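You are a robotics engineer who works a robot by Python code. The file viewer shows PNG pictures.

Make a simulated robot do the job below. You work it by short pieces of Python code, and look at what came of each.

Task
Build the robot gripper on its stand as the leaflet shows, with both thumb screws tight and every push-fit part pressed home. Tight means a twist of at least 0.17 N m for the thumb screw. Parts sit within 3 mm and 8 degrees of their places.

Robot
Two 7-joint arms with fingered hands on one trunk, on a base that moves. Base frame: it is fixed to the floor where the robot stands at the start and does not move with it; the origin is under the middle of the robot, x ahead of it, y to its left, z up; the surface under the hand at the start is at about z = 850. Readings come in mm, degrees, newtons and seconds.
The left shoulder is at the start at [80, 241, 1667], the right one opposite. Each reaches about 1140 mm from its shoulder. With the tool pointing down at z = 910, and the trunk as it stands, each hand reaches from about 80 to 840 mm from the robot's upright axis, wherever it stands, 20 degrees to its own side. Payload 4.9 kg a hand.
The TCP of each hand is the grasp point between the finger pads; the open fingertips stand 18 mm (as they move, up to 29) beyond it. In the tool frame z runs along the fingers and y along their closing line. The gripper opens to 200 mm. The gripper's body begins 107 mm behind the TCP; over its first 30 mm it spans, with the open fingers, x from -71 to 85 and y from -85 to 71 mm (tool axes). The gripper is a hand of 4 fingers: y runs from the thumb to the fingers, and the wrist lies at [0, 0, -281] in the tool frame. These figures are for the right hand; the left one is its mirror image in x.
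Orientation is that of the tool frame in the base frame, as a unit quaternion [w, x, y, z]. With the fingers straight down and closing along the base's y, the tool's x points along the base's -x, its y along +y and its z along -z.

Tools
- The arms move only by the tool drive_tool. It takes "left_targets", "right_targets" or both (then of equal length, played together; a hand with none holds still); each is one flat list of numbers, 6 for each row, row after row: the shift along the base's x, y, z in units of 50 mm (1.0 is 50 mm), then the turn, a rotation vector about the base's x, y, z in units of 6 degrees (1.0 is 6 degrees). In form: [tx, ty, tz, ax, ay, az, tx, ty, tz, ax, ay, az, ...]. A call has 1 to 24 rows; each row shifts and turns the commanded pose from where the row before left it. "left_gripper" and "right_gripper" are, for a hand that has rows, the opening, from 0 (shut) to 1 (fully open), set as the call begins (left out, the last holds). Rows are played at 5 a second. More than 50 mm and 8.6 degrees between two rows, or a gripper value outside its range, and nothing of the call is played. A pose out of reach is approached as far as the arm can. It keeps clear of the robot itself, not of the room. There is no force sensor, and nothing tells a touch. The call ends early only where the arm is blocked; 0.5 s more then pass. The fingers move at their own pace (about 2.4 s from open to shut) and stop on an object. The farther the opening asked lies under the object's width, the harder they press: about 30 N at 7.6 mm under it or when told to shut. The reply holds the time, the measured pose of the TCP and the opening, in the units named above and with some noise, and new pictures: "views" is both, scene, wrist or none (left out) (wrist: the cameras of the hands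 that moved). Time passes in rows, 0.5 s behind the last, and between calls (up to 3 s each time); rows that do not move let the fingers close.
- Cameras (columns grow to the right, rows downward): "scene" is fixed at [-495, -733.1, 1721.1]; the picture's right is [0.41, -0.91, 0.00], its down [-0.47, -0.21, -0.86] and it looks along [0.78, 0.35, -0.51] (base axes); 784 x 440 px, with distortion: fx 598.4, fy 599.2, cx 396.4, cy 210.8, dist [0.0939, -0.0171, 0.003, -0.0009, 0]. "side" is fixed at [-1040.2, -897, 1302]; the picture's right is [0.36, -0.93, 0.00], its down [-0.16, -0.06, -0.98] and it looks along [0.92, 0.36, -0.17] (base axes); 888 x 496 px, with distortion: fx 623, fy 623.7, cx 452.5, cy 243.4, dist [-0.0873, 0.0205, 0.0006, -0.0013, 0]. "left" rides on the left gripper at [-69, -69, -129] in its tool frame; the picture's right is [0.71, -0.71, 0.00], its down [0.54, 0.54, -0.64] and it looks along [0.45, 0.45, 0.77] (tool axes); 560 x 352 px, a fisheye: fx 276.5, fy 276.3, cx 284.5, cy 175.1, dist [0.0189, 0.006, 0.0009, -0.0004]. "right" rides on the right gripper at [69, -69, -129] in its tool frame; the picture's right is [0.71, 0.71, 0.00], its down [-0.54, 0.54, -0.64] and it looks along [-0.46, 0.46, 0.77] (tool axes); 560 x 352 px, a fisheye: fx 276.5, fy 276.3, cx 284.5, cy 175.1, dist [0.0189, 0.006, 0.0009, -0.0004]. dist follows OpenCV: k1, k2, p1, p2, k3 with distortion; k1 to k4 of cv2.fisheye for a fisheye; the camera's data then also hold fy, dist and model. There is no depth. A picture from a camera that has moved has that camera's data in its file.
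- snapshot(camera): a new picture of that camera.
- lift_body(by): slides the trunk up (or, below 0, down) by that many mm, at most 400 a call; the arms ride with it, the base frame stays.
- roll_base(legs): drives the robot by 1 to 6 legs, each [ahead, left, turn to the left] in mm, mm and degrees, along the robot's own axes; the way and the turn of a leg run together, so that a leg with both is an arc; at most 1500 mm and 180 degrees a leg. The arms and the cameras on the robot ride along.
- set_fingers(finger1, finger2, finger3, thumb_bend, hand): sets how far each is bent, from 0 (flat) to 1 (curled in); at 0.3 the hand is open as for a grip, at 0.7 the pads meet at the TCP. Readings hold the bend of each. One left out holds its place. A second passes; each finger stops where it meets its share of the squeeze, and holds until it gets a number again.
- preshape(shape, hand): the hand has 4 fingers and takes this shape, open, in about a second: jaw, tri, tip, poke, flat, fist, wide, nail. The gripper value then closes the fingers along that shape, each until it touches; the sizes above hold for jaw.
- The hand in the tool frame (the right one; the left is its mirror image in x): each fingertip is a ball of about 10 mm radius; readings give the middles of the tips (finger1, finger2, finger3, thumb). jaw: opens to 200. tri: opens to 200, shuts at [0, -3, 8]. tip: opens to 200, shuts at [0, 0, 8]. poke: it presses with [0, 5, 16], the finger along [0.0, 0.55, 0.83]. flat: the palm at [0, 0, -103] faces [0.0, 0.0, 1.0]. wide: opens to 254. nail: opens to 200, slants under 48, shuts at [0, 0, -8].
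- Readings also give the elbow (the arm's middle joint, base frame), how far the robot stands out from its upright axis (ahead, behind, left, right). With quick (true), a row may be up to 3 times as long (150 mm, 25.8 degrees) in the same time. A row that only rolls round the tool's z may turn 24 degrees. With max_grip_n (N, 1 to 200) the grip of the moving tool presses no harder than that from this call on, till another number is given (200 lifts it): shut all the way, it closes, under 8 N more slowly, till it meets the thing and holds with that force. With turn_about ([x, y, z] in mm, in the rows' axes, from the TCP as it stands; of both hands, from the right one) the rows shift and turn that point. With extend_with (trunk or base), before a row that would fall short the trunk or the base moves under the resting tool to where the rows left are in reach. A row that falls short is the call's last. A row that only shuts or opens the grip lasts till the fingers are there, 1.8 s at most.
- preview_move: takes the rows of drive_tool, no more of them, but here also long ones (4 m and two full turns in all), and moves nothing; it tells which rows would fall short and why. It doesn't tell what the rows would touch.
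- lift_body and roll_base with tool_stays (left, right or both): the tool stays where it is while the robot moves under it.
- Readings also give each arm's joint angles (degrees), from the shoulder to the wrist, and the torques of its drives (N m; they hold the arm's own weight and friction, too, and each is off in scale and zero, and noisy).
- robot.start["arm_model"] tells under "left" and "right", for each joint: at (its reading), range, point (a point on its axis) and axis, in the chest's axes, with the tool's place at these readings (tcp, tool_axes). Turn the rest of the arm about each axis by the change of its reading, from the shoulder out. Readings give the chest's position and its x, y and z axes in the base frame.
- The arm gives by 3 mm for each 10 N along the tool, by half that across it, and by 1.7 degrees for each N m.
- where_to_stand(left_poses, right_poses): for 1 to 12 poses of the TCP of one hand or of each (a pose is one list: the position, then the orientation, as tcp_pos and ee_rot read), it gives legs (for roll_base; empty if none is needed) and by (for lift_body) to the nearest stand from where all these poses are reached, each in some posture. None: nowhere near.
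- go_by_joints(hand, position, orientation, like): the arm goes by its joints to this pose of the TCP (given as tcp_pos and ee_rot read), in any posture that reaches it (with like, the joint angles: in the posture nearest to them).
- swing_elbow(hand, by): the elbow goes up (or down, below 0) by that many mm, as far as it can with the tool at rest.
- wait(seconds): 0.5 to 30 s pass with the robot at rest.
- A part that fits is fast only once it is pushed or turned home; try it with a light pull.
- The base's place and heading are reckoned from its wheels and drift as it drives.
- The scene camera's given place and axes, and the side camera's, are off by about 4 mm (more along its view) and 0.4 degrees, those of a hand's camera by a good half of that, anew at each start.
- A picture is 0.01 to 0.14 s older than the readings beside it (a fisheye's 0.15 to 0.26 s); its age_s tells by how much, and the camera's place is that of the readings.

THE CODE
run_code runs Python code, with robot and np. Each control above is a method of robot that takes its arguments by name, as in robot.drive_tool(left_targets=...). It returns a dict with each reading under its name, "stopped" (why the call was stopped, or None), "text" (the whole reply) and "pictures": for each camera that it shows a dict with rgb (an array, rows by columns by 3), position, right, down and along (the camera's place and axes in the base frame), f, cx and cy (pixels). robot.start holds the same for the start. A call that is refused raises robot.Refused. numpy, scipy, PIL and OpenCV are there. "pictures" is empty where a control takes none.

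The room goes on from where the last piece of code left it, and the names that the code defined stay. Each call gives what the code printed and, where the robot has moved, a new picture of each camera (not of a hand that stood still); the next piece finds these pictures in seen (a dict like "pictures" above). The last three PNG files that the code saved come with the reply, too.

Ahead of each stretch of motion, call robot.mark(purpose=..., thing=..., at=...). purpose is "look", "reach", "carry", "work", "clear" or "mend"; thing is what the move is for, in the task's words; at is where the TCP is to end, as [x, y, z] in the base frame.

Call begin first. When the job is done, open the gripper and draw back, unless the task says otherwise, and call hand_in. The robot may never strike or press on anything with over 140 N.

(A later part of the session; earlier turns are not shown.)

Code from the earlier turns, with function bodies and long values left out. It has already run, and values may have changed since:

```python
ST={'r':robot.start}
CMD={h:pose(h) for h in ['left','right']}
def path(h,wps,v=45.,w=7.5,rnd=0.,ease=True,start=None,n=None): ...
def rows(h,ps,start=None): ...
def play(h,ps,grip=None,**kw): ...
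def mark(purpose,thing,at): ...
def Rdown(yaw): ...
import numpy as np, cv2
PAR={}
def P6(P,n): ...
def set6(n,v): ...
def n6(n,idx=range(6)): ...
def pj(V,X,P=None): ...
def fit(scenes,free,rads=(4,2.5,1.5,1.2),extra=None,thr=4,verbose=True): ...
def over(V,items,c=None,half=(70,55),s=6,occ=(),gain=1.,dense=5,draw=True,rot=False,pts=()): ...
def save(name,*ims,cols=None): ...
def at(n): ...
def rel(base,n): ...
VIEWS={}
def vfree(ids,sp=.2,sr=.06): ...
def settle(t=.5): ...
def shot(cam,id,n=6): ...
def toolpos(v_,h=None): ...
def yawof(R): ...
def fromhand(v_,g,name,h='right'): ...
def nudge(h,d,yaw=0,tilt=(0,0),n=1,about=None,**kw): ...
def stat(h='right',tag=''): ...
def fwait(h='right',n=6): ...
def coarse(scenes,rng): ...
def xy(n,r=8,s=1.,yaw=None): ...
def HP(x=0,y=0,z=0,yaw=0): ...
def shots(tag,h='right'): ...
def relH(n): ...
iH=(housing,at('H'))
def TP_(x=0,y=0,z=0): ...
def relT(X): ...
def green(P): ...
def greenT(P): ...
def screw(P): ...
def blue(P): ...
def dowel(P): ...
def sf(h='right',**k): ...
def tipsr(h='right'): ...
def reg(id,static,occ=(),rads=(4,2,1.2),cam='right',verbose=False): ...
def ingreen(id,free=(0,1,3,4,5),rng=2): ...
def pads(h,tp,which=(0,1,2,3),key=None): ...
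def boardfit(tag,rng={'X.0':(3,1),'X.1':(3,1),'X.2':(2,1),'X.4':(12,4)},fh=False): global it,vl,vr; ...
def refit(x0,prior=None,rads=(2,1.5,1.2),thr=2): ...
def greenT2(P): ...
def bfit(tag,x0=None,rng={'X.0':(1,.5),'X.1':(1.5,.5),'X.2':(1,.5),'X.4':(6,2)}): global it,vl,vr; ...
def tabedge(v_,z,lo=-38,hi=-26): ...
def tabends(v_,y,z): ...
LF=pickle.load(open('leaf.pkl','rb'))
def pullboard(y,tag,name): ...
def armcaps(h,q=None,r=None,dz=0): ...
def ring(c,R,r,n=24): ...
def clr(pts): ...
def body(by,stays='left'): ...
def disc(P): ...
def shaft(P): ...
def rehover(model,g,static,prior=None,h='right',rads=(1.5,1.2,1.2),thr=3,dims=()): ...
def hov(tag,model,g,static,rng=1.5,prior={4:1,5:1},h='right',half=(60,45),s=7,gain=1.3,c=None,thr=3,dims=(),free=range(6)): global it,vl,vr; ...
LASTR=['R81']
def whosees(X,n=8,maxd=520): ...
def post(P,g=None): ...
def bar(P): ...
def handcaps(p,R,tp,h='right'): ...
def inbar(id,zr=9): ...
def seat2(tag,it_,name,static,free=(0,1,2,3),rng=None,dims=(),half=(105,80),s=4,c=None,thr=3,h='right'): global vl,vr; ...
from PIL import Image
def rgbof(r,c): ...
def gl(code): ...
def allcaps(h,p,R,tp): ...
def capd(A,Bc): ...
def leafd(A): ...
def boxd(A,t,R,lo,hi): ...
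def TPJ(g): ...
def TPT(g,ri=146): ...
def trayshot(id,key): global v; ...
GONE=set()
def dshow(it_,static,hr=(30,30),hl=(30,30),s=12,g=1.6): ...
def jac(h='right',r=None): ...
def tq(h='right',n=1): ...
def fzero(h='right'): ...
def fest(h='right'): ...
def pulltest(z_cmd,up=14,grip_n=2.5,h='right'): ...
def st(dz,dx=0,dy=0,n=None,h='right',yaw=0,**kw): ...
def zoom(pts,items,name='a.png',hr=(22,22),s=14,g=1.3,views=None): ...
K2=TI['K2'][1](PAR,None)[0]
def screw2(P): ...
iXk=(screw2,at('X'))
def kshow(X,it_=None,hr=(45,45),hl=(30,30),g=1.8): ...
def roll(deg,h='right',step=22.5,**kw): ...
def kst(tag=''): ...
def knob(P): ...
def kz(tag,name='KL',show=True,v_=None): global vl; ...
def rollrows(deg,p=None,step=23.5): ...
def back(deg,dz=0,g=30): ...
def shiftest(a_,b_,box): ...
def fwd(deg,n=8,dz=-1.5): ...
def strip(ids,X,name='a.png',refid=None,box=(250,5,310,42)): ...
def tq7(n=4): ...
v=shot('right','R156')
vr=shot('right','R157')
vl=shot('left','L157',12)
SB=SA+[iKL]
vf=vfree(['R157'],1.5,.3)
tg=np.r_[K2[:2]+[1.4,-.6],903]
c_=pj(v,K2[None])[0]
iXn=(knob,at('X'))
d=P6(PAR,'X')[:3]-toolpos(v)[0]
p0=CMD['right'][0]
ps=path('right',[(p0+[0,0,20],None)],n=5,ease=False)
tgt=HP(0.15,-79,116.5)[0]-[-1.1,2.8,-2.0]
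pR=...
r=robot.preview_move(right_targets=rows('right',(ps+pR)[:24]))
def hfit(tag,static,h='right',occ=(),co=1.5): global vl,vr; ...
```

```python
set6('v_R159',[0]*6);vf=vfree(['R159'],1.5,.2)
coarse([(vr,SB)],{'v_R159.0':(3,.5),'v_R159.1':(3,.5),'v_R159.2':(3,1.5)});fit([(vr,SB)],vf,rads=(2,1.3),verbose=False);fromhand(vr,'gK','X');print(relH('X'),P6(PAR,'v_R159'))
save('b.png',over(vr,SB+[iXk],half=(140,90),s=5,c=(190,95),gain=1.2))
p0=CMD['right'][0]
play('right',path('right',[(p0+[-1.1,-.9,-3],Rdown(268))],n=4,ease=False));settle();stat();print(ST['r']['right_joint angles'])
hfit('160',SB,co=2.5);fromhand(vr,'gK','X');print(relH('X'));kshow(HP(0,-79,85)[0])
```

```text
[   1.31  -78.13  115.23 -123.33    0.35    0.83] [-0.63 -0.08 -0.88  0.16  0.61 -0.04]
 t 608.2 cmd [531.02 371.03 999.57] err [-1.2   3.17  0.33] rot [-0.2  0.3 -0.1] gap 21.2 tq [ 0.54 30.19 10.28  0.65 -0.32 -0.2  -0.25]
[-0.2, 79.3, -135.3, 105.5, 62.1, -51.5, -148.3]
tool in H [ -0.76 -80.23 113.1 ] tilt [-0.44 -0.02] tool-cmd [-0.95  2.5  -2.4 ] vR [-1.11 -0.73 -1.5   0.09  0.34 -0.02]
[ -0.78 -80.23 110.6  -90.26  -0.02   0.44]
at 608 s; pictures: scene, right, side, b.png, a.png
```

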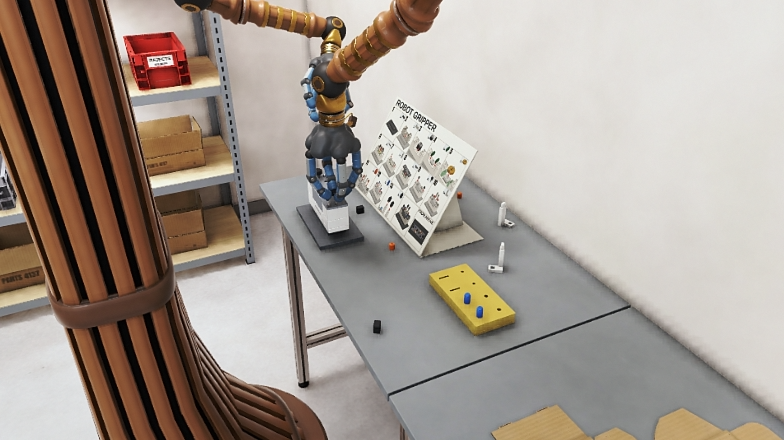

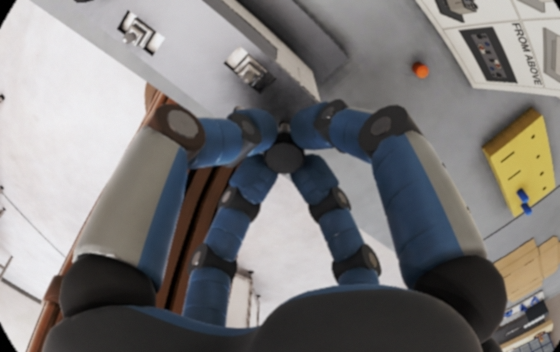

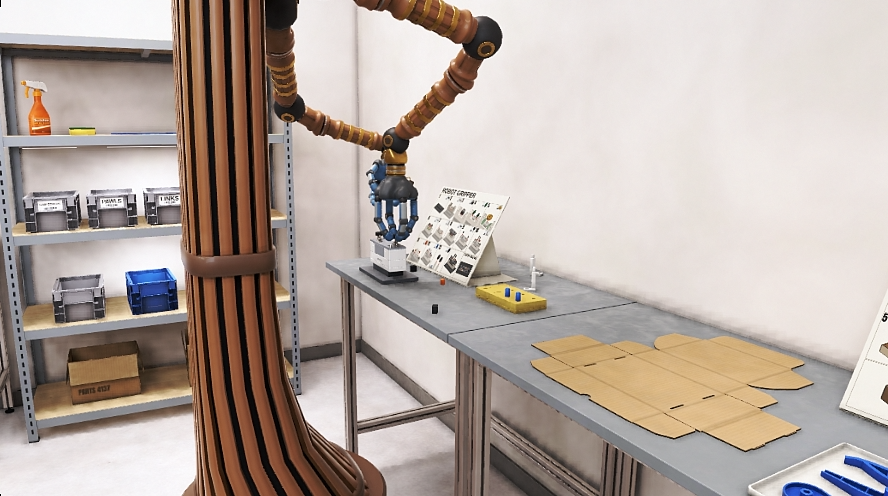

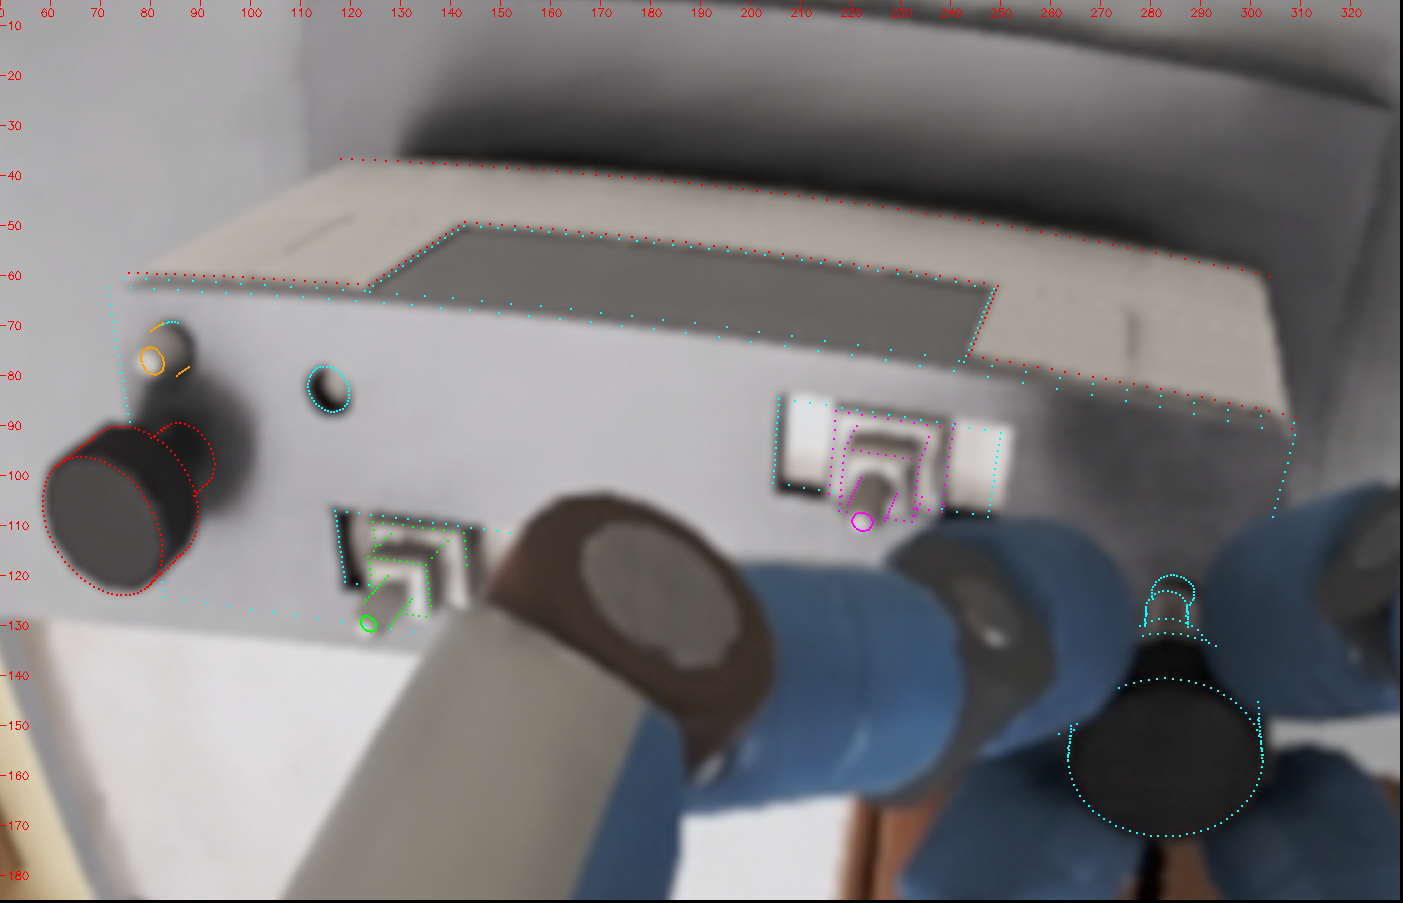

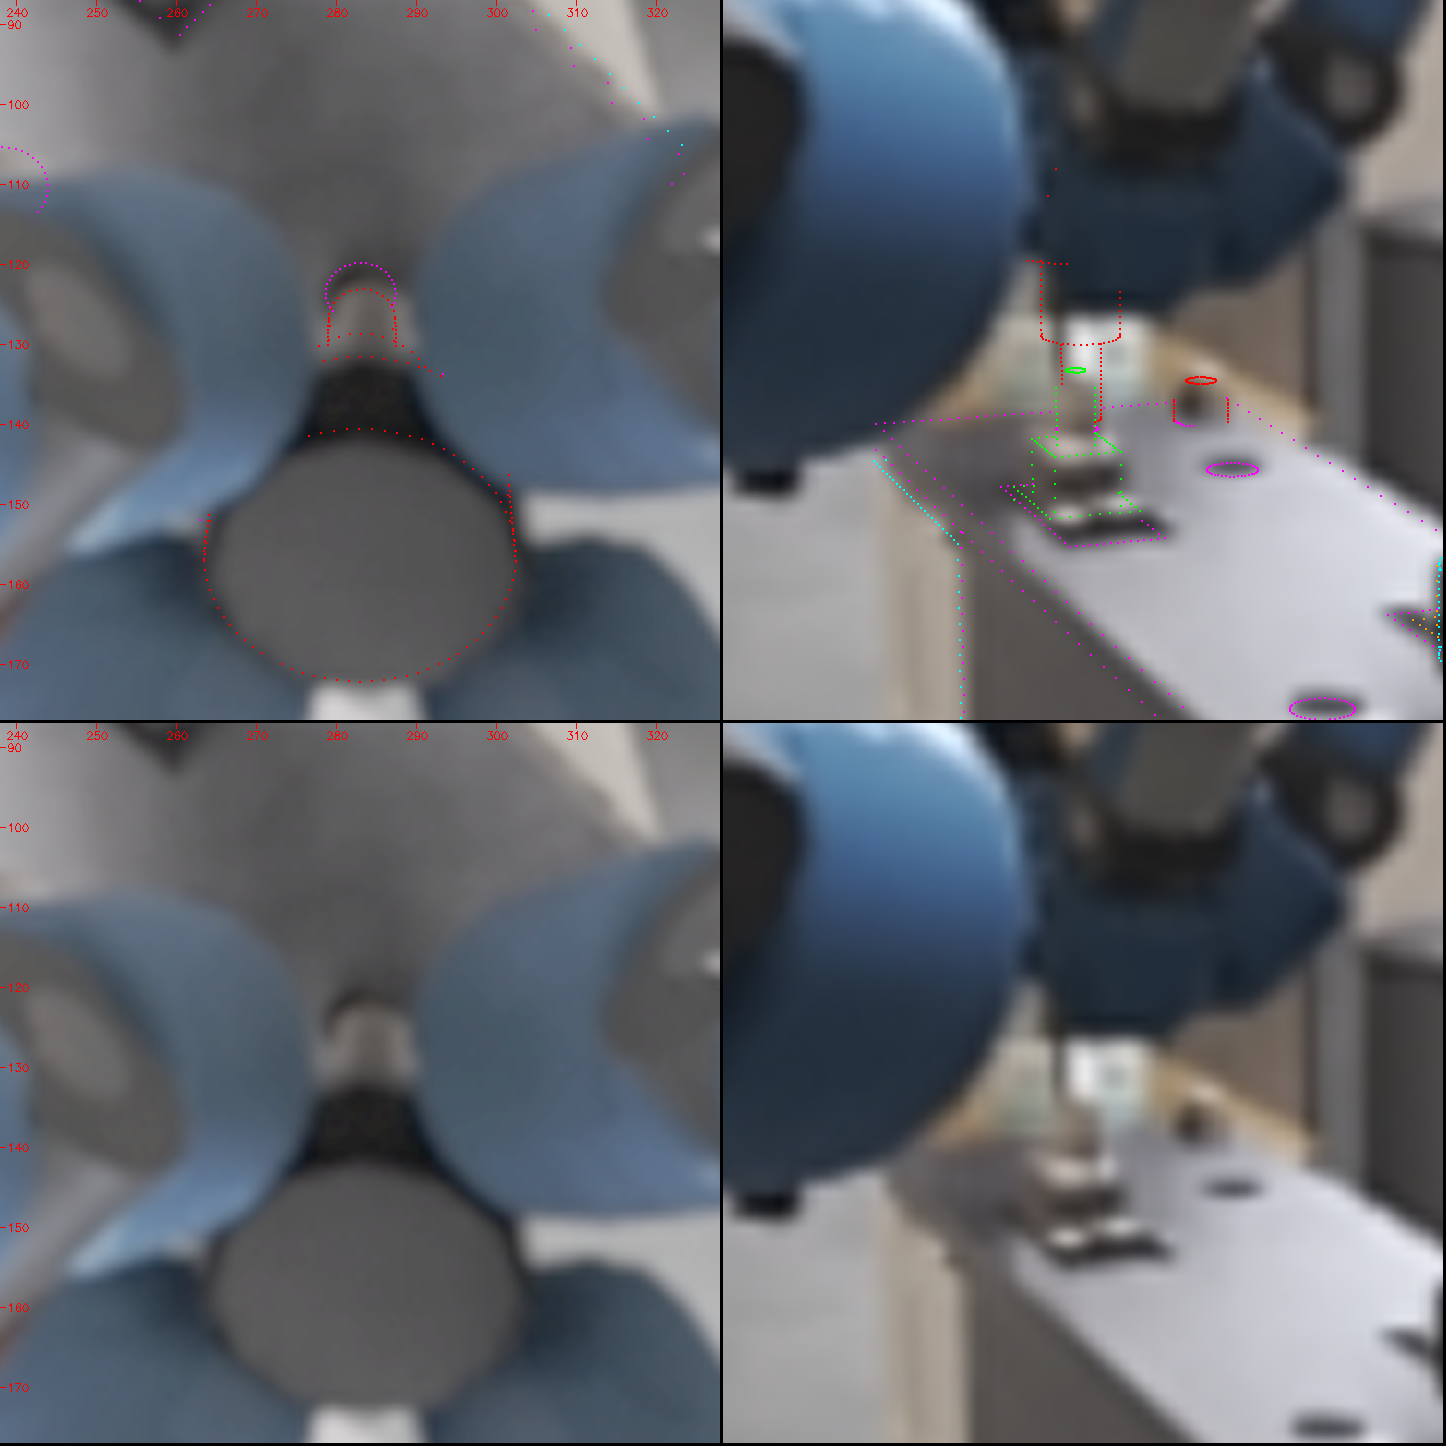

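```python
nudge('right',[.45,1.2,0],n=1);settle();fzero()
v=shot('right','R161');save('b.png',over(v,[iH],half=(20,20),s=16,c=(283,128),gain=2,draw=False))
for i in range(6):
    F=st(-3,n=1)
    if F>4: break
hfit('162',SB,co=2);fromhand(vr,'gK','X');print(relH('X'));kshow(HP(0,-79,85)[0])
```

```text
cmdz 996.6 z 997.0 yield 0.4 F [-0.2  0.3 -0.6] gap 21.1 xyerr [0.  2.3]
cmdz 993.6 z 993.0 yield -0.6 F [ 0.1  0.9 -1.9] gap 20.9 xyerr [0.3 2.8]
cmdz 990.6 z 990.1 yield -0.5 F [ 0.1  0.3 -1. ] gap 20.9 xyerr [1.4 3.1]
cmdz 987.6 z 987.9 yield 0.3 F [ 0.3 -0.2  1. ] gap 20.9 xyerr [-0.2  4.1]
cmdz 984.6 z 985.8 yield 1.2 F [ 1.1 -0.3  3.5] gap 20.5 xyerr [0.2 3.2]
cmdz 981.6 z 985.3 yield 3.7 F [-0.4 -2.  10. ] gap 20.5 xyerr [0.5 3.4]
tool in H [  0.23 -78.49 101.21] tilt [-0.56 -0.27] tool-cmd [-0.36  3.01  3.71] vR [-0.83 -0.03 -0.82 -0.05  0.49 -0.17]
[  0.2  -78.5   98.71 -90.34  -0.27   0.56]
at 613 s; pictures: scene, right, side, b.png, a.png
```

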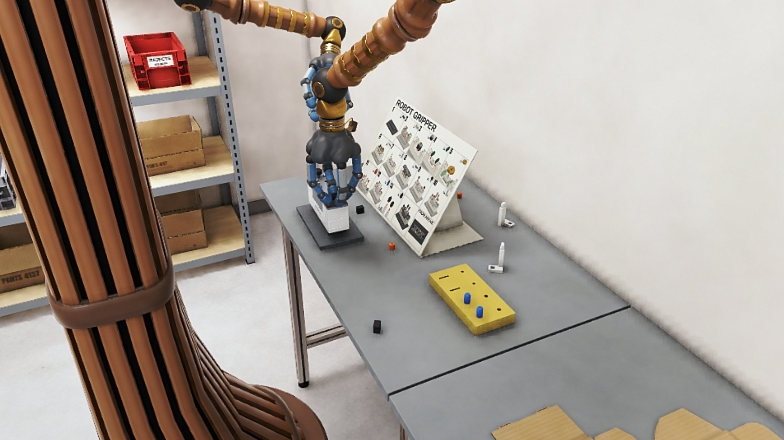

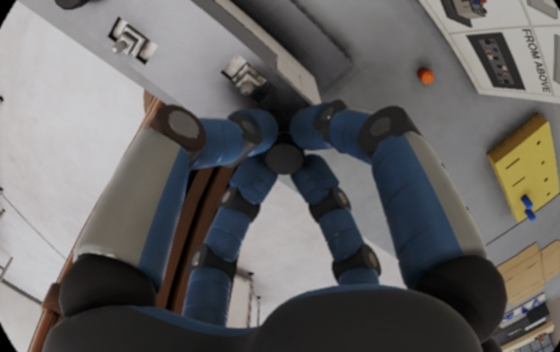

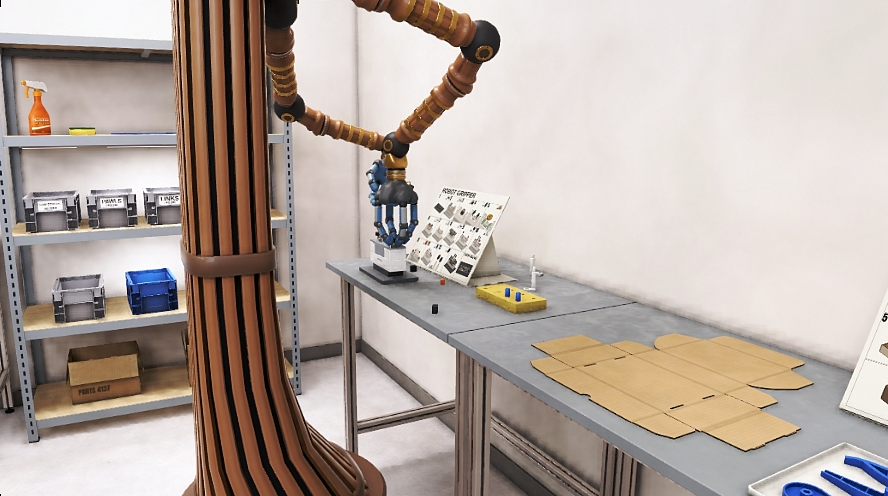

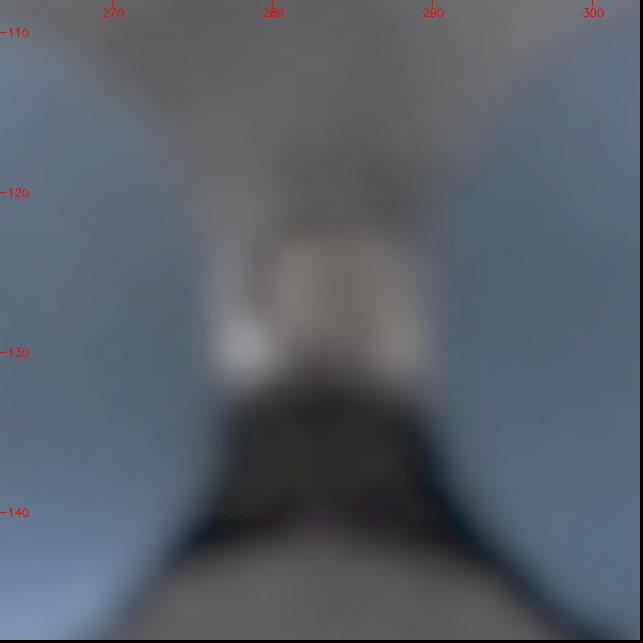

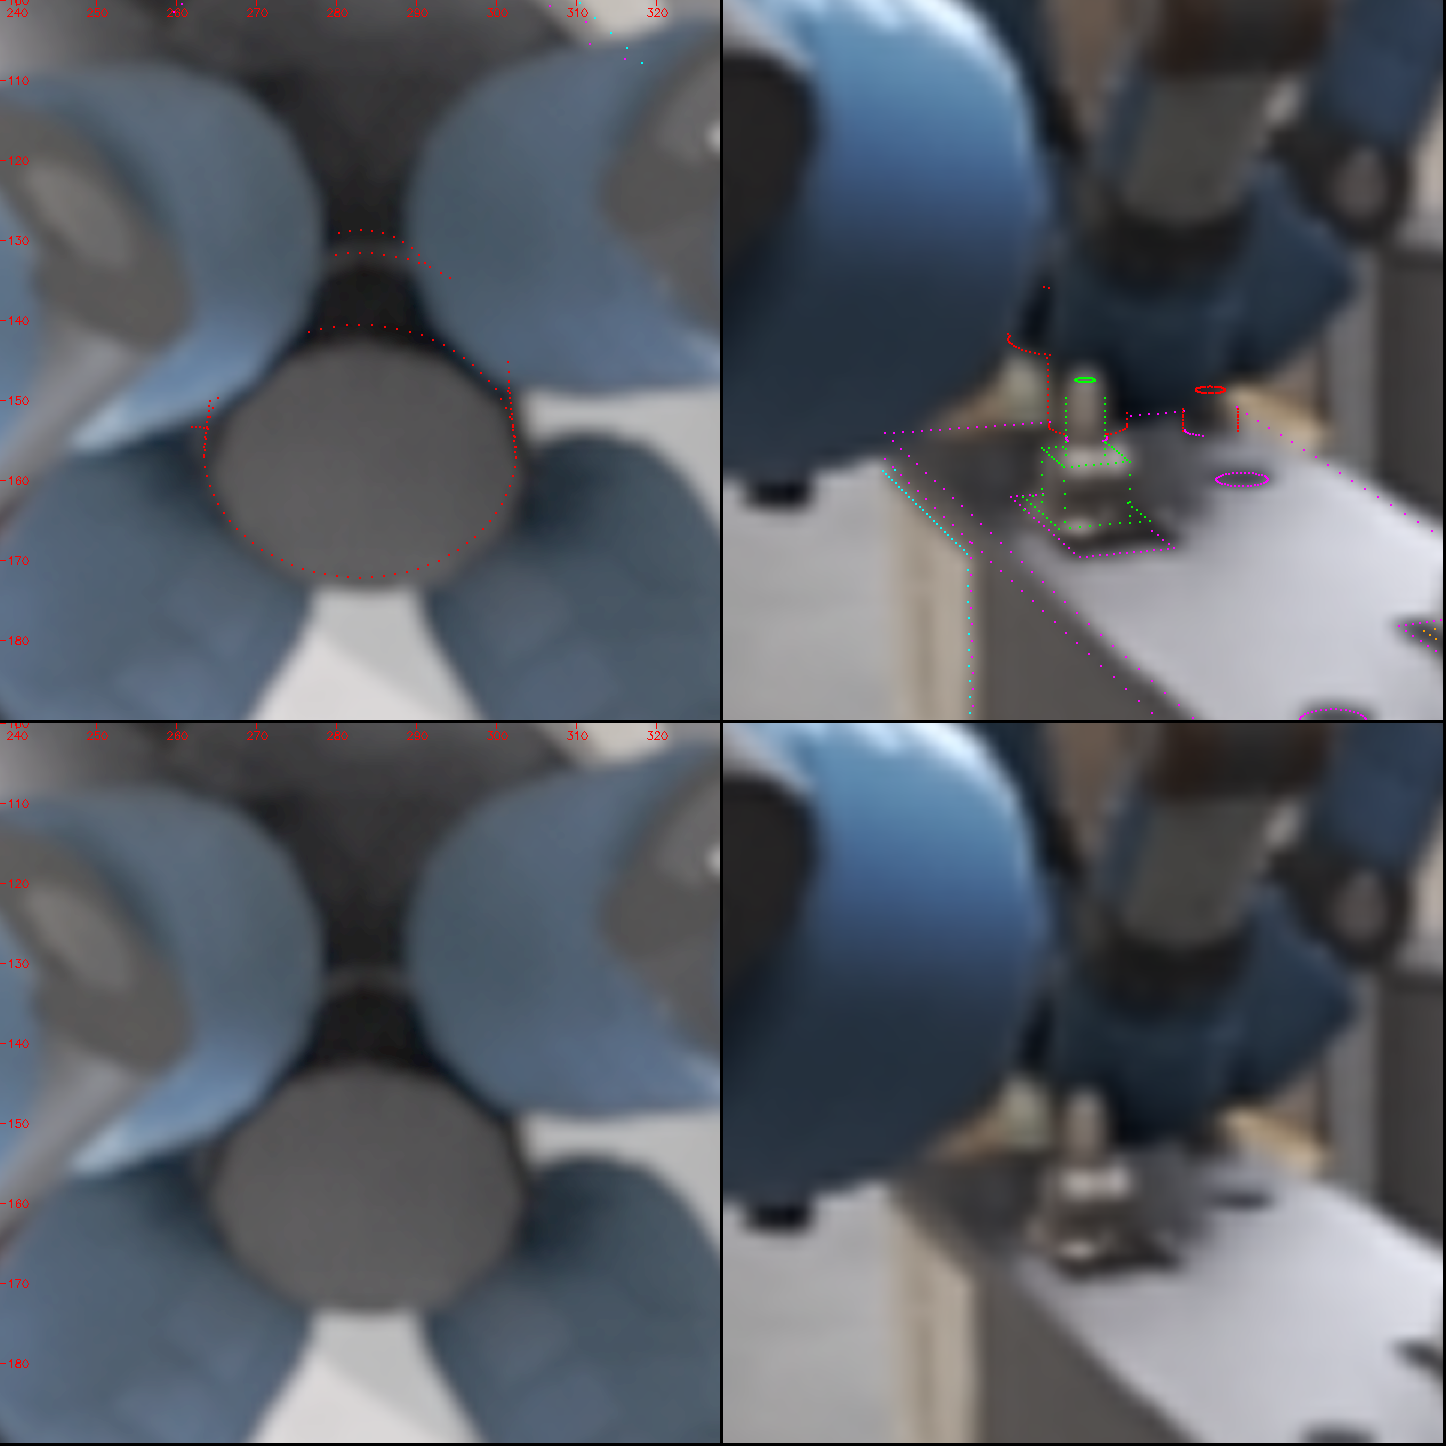

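```python
mark('work','second thumb screw',HP(0,-79,100)[0])
set6('KR',[0.15,-78.9,100.5,0,0,0]);iKR=(screw2,rel(at('H'),'KR'))
def kzr(tag,name='KR'):
    global vr
    vr=shot('right','R'+tag);vf=vfree([vr['id']],1.5,.25);it_=(screw2,rel(at('H'),name))
    coarse([(vr,SB,[it_])],{'v_%s.0'%vr['id']:(2.5,.5),'v_%s.1'%vr['id']:(2.5,.5)});fit([(vr,SB,[it_])],vf,rads=(2.5,1.5,1.2),verbose=False)
    ik_=(knob,rel(at('H'),name));coarse([(vr,[ik_])],{name+'.2':(2.5,.25)});fit([(vr,[ik_])],[name+'.2'],rads=(1.2,1),thr=2,verbose=False)
    tH,RH=HP();print(name,round(PAR[name+'.2'],2),'tool',(toolpos(vr)[0]-tH)@RH)
    return over(vr,[it_]+SB,half=(90,75),s=4,c=(283,110),gain=1.5)
nudge('right',[0,-.2,1.3],n=1)
r=robot.preview_move(right_targets=rows('right',rollrows(-328)));print(r['text'][:200])
roll(-328,step=23.5);kst('fwd');a1=kzr('163')
back(340,dz=4);kst('back');fwd(340,dz=-1);kst('fwd');a2=kzr('164');save('a.png',a1,a2)
```

```text
every row is in reach
right fingertips at the last pose, as now bent (base frame): [[668.0, -57.0, 975.0], [646.0, -74.0, 975.0], [630.0, -51.0, 975.0], [652.0, -35.0, 975.0]]
fwd t 616.6 j7 109.3 j3 -101.4 z 984.8 yield 1.9 xy [1.1 3.2] tq7 -0.22 F [  8.9 -26.4 -10.2] gap 21.0 yawerr -0.1
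KR 103.27 tool [  0.15 -80.57 101.43]
back t 620.2 j7 -159.1 j3 -137.4 z 986.6 yield -0.3 xy [-0.4  2.4] tq7 -0.32 F [-0.6  0.2 -1.4] gap 30.7 yawerr 0.1
fwd t 624.7 j7 110.9 j3 -103.1 z 985.5 yield -0.4 xy [0.1 3.2] tq7 -0.25 F [  7.6 -27.6 -14.1] gap 21.5 yawerr -0.3
KR 101.52 tool [ -0.89 -75.91 100.04]
at 625 s; pictures: scene, right, side, a.png
```

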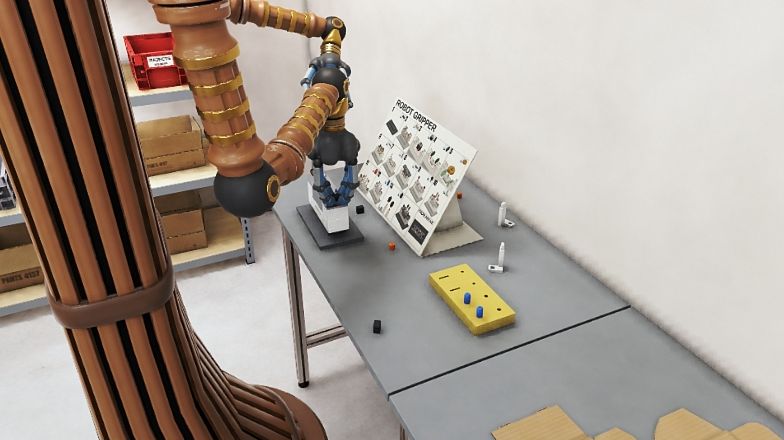

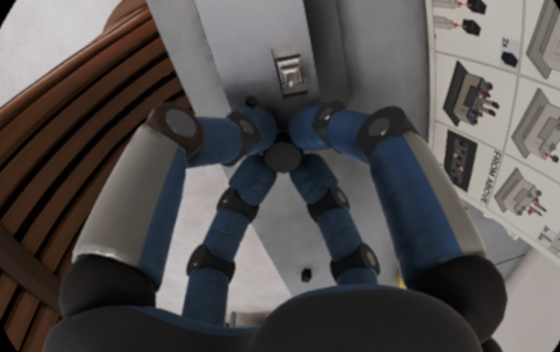

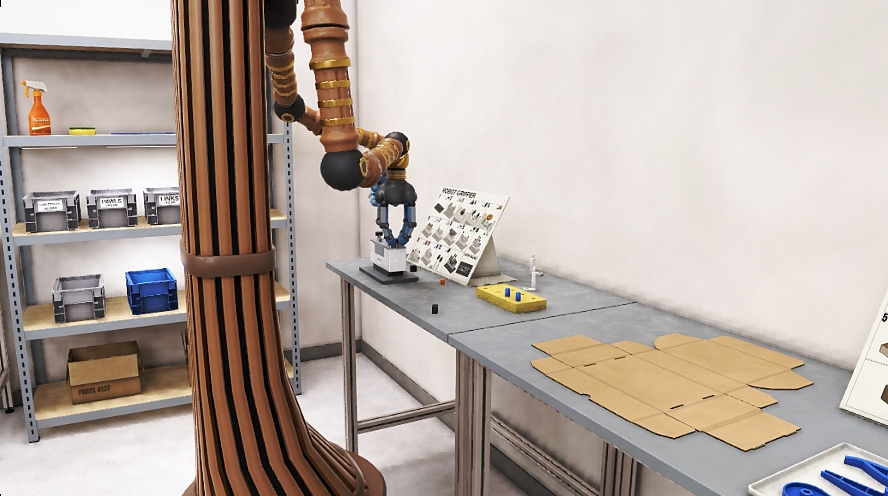

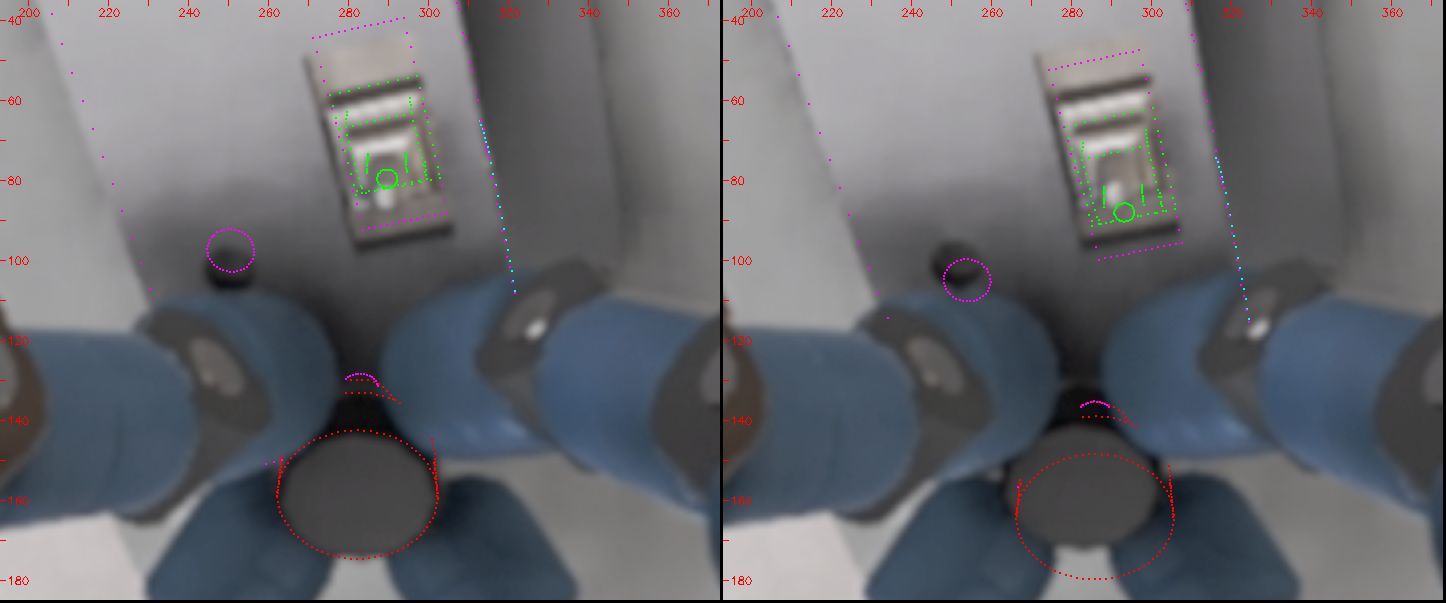

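```python
def rc(tag):
    v_=shot('right','R'+tag);return v_
def rstrip(ids,name='a.png',box=(262,40,318,100)):
    ref=VIEWS[ids[0]];out=[]
    for k in ids:
        v_=VIEWS[k];sh=shiftest(ref,v_,box);print(k,sh.round(2),end=' ')
        us=np.arange(-26,26,1/7)+283+sh[0];vs=np.arange(85,180,1/7)+sh[1];U,V=np.meshgrid(us,vs)
        im=cv2.remap(v_['rgb'].astype(np.float32),U.astype(np.float32),V.astype(np.float32),cv2.INTER_CUBIC);im=(np.clip(im/255,0,1)**.6*255).astype(np.uint8)
        im[::35,::4]=(255,0,0);out.append(im)
    print();Image.fromarray(np.hstack(out)).save(name)
back(340,dz=1);fwd(340,dz=-1);kst('fwd');rc('165')
if ST['r']['right_joint torques'][6]<-.17:
    back(340,dz=1);fwd(340,dz=-1);kst('fwd');tq7(1);rc('166')
rstrip([k for k in ['R163','R164','R165','R166'] if k in VIEWS])
```

```text
fwd t 632.6 j7 109.6 j3 -102.7 z 985.2 yield -0.7 xy [1.7 5.3] tq7 -0.22 F [  8.8 -28.3 -14.1] gap 19.9 yawerr 0.4
fwd t 641.5 j7 110.0 j3 -103.9 z 986.3 yield 0.4 xy [1.2 3.9] tq7 -0.19 F [  9.  -26.3 -14.5] gap 23.3 yawerr 0.5
tq7 [-0.35] mean -0.350 twist of tips -0.22 [[20.0, 0.1, 7.2], [-0.4, 19.8, 8.0], [-19.9, -0.2, 6.7], [0.2, -19.3, 7.3]]
R163 [0. 0.] R164 [ 1.45 -0.67] R165 [-0.3   0.82] R166 [ 0.81 -1.38]
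at 642 s; pictures: scene, side, a.png
```

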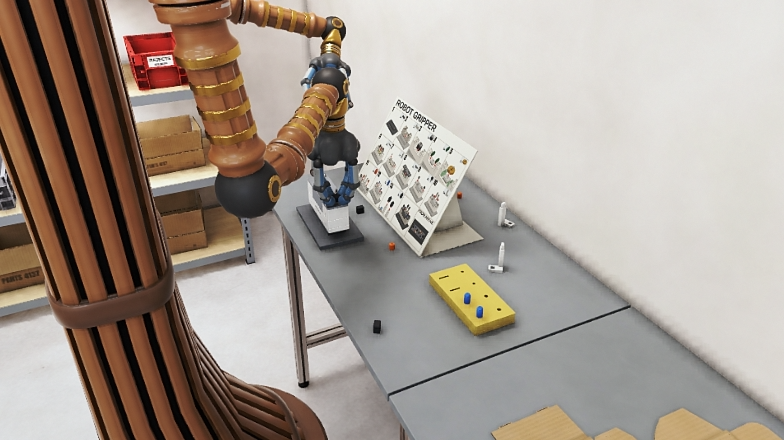

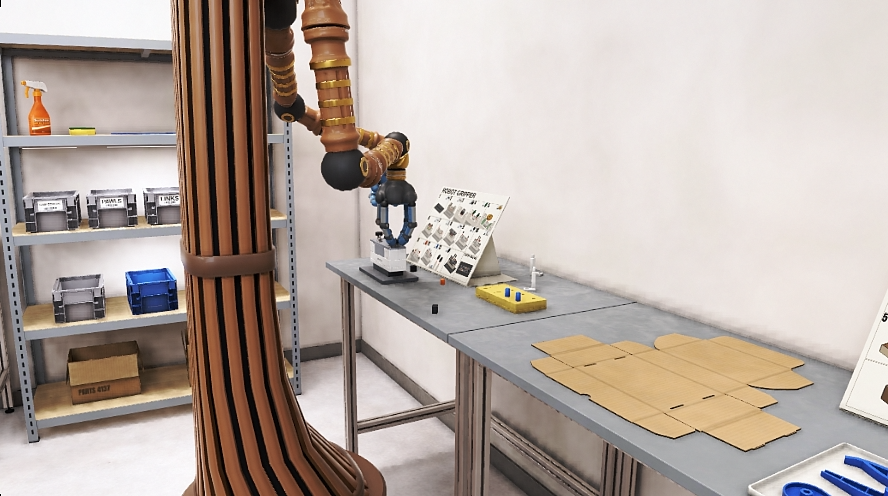

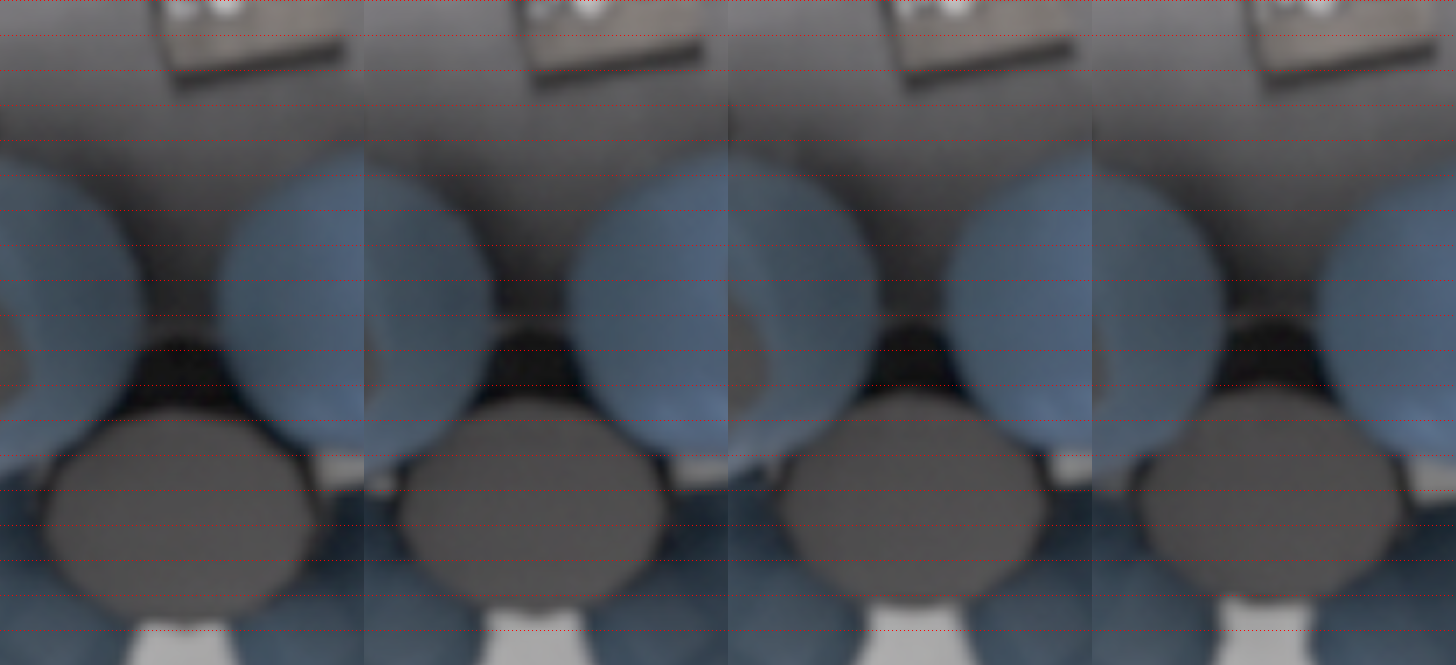

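```python
import inspect
stat()
print(CMD)
```

```text
 t 642.0 cmd [531.47 372.03 985.87] err [1.12 3.85 0.43] rot [-0.2  0.1  0.5] gap 23.3 tq [ 0.78 -2.65  3.4   8.24 -0.2  -0.56 -0.35]
{'left': (array([ 622.28,  690.6 , 1089.99]), array([[ 0.44, -0.82, -0.37],
       [-0.69, -0.05, -0.72],
       [ 0.57,  0.57, -0.59]])), 'right': (array([531.47, 372.03, 985.87]), array([[ 0.87,  0.5 ,  0.  ],
       [ 0.5 , -0.87,  0.  ],
       [ 0.  ,  0.  , -1.  ]]))}
at 642 s; pictures: none, as the robot has not moved
```

```python
mark('work','right thumb screw',CMD['right'][0])
back(340,dz=1);fzero();kst('back')
fwd(125,dz=-1);kst('fwd');tq7(1)
```

```text
back t 645.8 j7 -159.5 j3 -136.9 z 988.5 yield 1.6 xy [-0.6  3.3] tq7 -0.2 F [-0. -0. -0.] gap 31.0 yawerr 0.3
fwd t 648.3 j7 -54.1 j3 -119.0 z 985.5 yield -0.4 xy [0.5 4. ] tq7 -0.27 F [ 7.7 -2.9  1.5] gap 22.6 yawerr -0.3
tq7 [-0.28] mean -0.280 twist of tips 0.20 [[19.8, 0.5, 8.2], [0.5, 18.7, 8.6], [-18.8, 0.6, 8.3], [-0.2, -19.9, 6.5]]
at 649 s; pictures: scene, right, side
```

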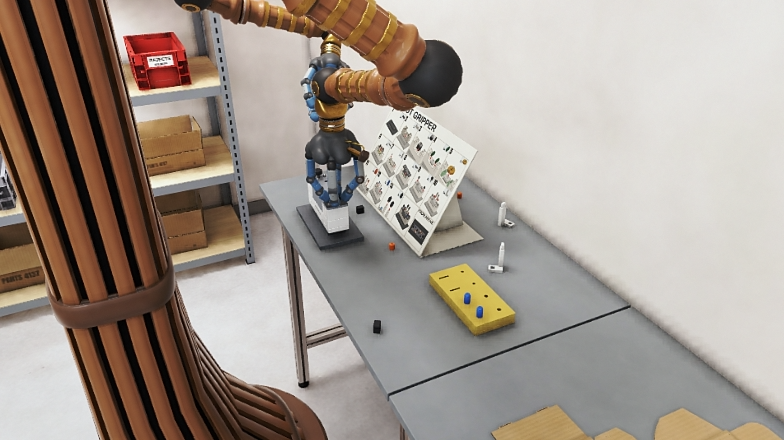

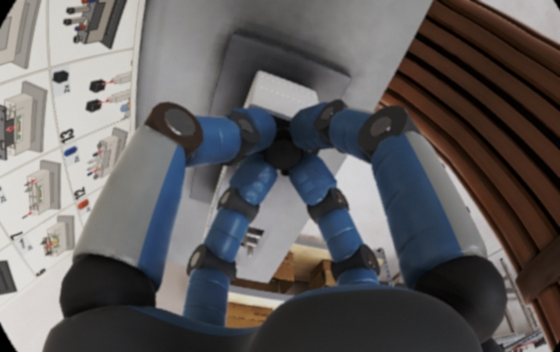

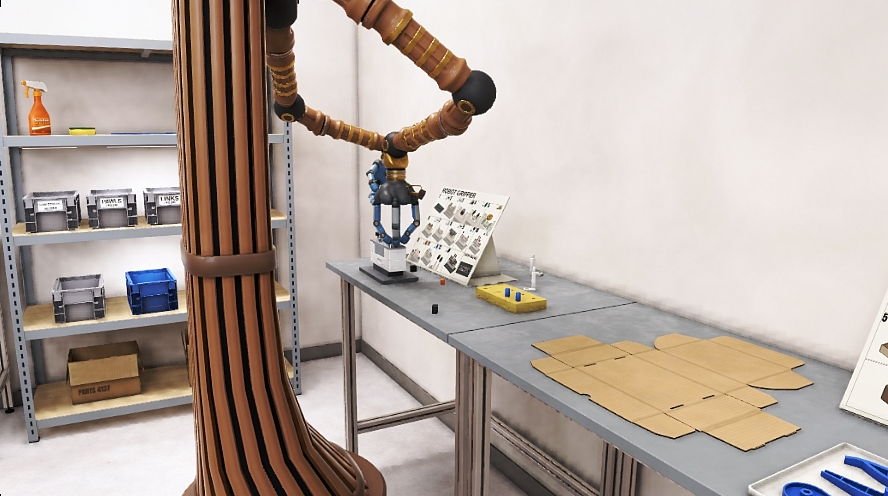

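```python
roll(-90);kst('fwd');tq7(1);print(yawof(CMD['right'][1]))
```

```text
fwd t 650.5 j7 15.9 j3 -107.6 z 986.7 yield 0.8 xy [0.2 2.9] tq7 -0.06 F [11.6 -8.7 -1.8] gap 21.8 yawerr 0.7
tq7 [-0.04] mean -0.040 twist of tips 0.75 [[19.0, -0.3, 8.2], [0.9, 17.8, 8.6], [-20.5, 1.6, 7.8], [-0.2, -19.9, 6.5]]
65.00000000000006
at 651 s; pictures: scene, right, side
```

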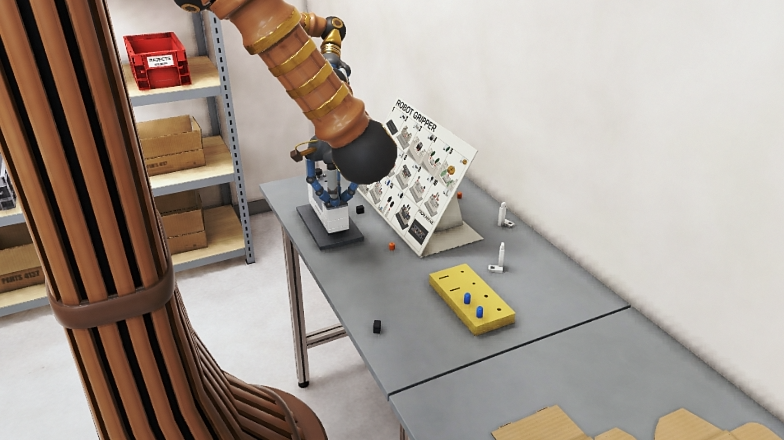

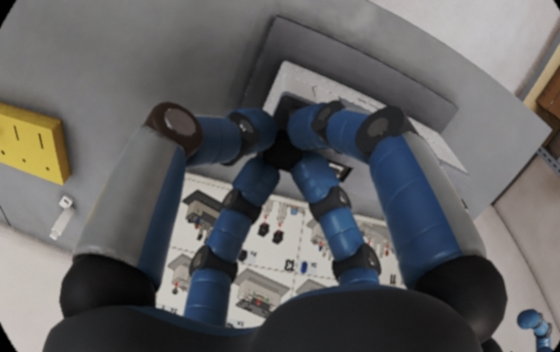

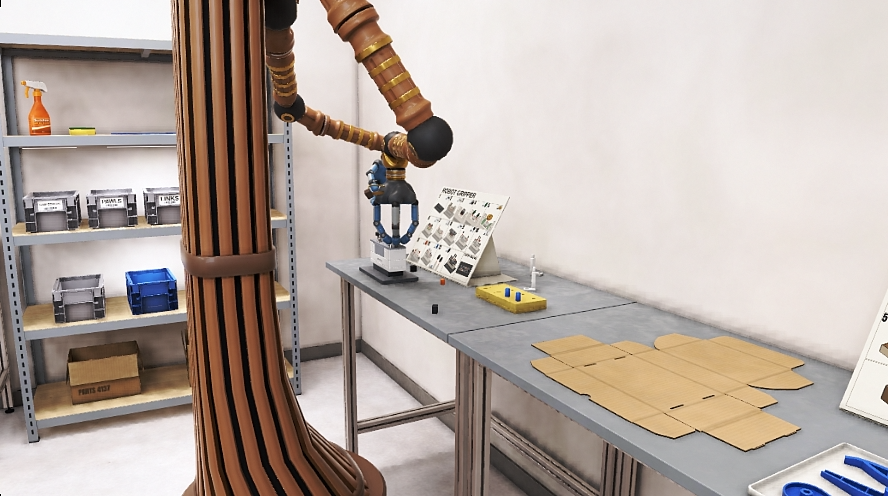

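```python
nudge('right',[0,0,-1.0],n=2,grip=0,max_grip_n=20);fwait();kst('grip');tq7(1)
for i in range(5):
    nudge('right',[0,0,0],yaw=-4,n=1);kst(str(i));t_=tq7(1)
    if t_>0.04: break
```

```text
grip t 652.3 j7 15.9 j3 -107.6 z 986.4 yield 1.5 xy [-0.7  3. ] tq7 0.05 F [11.2 -6.2 -2.1] gap 22.3 yawerr 0.7
tq7 [0.05] mean 0.050 twist of tips -0.10 [[17.7, 1.5, 6.9], [-0.3, 19.1, 7.7], [-19.2, 1.3, 8.7], [-0.1, -19.4, 6.8]]
0 t 653.3 j7 18.5 j3 -107.2 z 986.4 yield 1.5 xy [-0.6  3.2] tq7 0.02 F [11.8 -6.4 -1.8] gap 22.3 yawerr 1.0
tq7 [0.04] mean 0.040 twist of tips -0.10 [[17.7, 1.5, 6.9], [-0.3, 19.1, 7.7], [-19.2, 1.3, 8.7], [-0.1, -19.4, 6.8]]
1 t 654.3 j7 21.4 j3 -106.6 z 986.4 yield 1.5 xy [-0.6  3.2] tq7 0.1 F [11.1 -7.3 -1.5] gap 22.3 yawerr 1.0
tq7 [0.08] mean 0.080 twist of tips -0.10 [[17.7, 1.5, 6.9], [-0.3, 19.1, 7.7], [-19.2, 1.3, 8.7], [-0.1, -19.4, 6.8]]
at 655 s; pictures: scene, right, side
```

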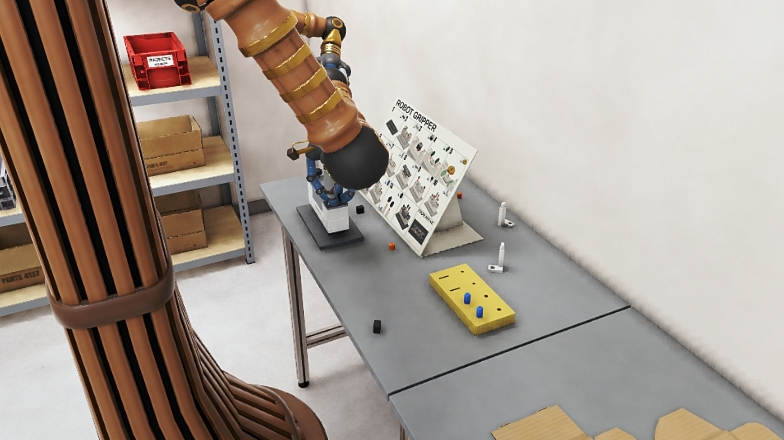

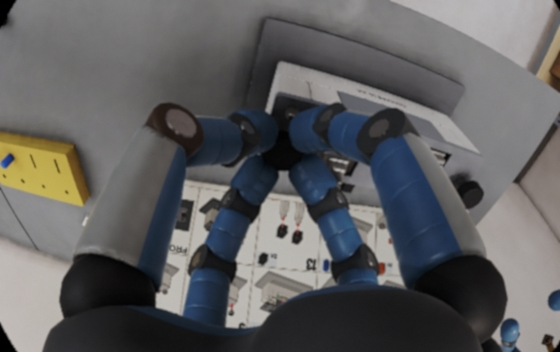

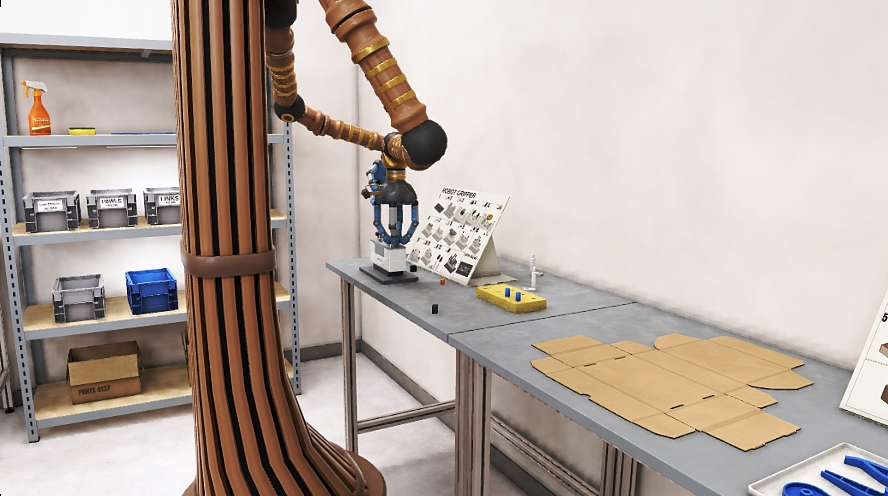

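```python
mark('clear','right thumb screw',CMD['right'][0]+[0,0,1.5])
nudge('right',[0,0,1.5],n=2,grip=34/200);fwait();kst('open')
print(list(LF.keys()))
print(list(VIEWS.keys()))
```

```text
open t 656.8 j7 21.8 j3 -106.6 z 986.7 yield 0.3 xy [-1.4  0.9] tq7 -0.27 F [12.  -9.5 -2.1] gap 34.7 yawerr 0.6
['L1', 'L2', 'LP', 'sc0', 'sd0']
['L1', 'L2', 'L3', 'L4', 'R1', 'R2', 'R3', 'sc0', 'sd0', 'R3b', 'L4b', 'sc1', 'sd1', 'R4', 'R5', 'sc5', 'R6', 'L6', 'R7', 'L7', 'L8', 'R8', 'L9', 'L10', 'R9', 'L11', 'sc6', 'sd6', 'R10', 'L12', 'R11', 'R12', 'sc7', 'sd7', 'R13', 'sc8', 'sd8', 'L13', 'R14', 'R15', 'R16', 'sd9', 'R17', 'sc9', 'R18', 'R19', 'R20', 'R21', 'L21', 'R22', 'L22', 'R23', 'L23', 'R24', 'L24', 'R25', 'L25', 'R26', 'L26', 'R27', 'R28', 'R29', 'R30', 'R31', 'R32', 'R33', 'R34', 'R35', 'R36', 'L36', 'R37', 'L37', 'R38', 'L38', 'R39', 'L39', 'R40', 'L40', 'R41', 'L41', 'R42', 'L42', 'R43', 'R44', 'L44', 'R45', 'L45', 'R46', 'R47', 'R48', 'R49', 'R50', 'R51', 'L51', 'R52', 'L52', 'R53', 'L53', 'R54', 'L54', 'R55', 'L55', 'R56', 'L56', 'R57', 'L57', 'R58', 'L58', 'R59', 'L59', 'R60', 'L60', 'R61', 'L61', 'R62', 'L62', 'R63', 'L63', 'R64', 'L64', 'R65', 'L65', 'R66', 'L66', 'R67', 'L67', 'R68', 'L68', 'sc68', 'sd68', 'R69', 'R70', 'R71', 'sd71', 'R72', 'sd72', 'R73', 'R74', 'R75', 'sd75', 'sc75', 'R76', 'R77', 'R78', 'sd78', 'R79', 'sd79', 'R80', 'sd80', 'R81', 'L81', 'R82', 'L82', 'R83', 'L83', 'R84', 'L84', 'R85', 'L85', 'R86', 'R87', 'R88', 'sd88', 'R89', 'R90', 'R91', 'R92', 'sd92', 'R93', 'R94', 'R950', 'R951', 'R952', 'R953', 'R96', 'R97', 'L97', 'R98', 'L98', 'R99', 'L99', 'R100', 'L100', 'R101', 'L101', 'R102', 'L102', 'R103', 'R104', 'R105', 'R106', 'L106', 'R107', 'L107', 'R108', 'L108', 'R109', 'L109', 'R110', 'L110', 'R111', 'R112', 'R113', 'R114', 'sc114', 'sd114',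 'R115', 'L115', 'R116', 'L116', 'R117', 'L117', 'R118', 'L118', 'R119', 'L119', 'R120', 'L120', 'R121', 'L121', 'R122', 'L122', 'R123', 'L123', 'R124', 'L124', 'R125', 'L125', 'R126', 'L126', 'R127', 'L127', 'R128', 'R129', 'R130', 'R131', 'L131', 'R132', 'L132', 'R133', 'L133', 'R134', 'L134', 'R135', 'L135', 'L135b', 'R136', 'L136', 'R137', 'L137', 'R138', 'L138', 'R139', 'R140', 'R141', 'sc141', 'sd141', 'R142', 'L142', 'R143', 'L143', 'R144', 'L144', 'R145', 'L145', 'L146', 'L147', 'L148', 'L149', 'L150', 'L151', 'L152', 'L153', 'L154', 'R154', 'L155', 'R156', 'L156', 'R157', 'L157', 'R158', 'R159', 'L159', 'R160', 'L160', 'R161', 'R162', 'L162', 'R163', 'R164', 'R165', 'R166']
at 657 s; pictures: scene, right, side
```

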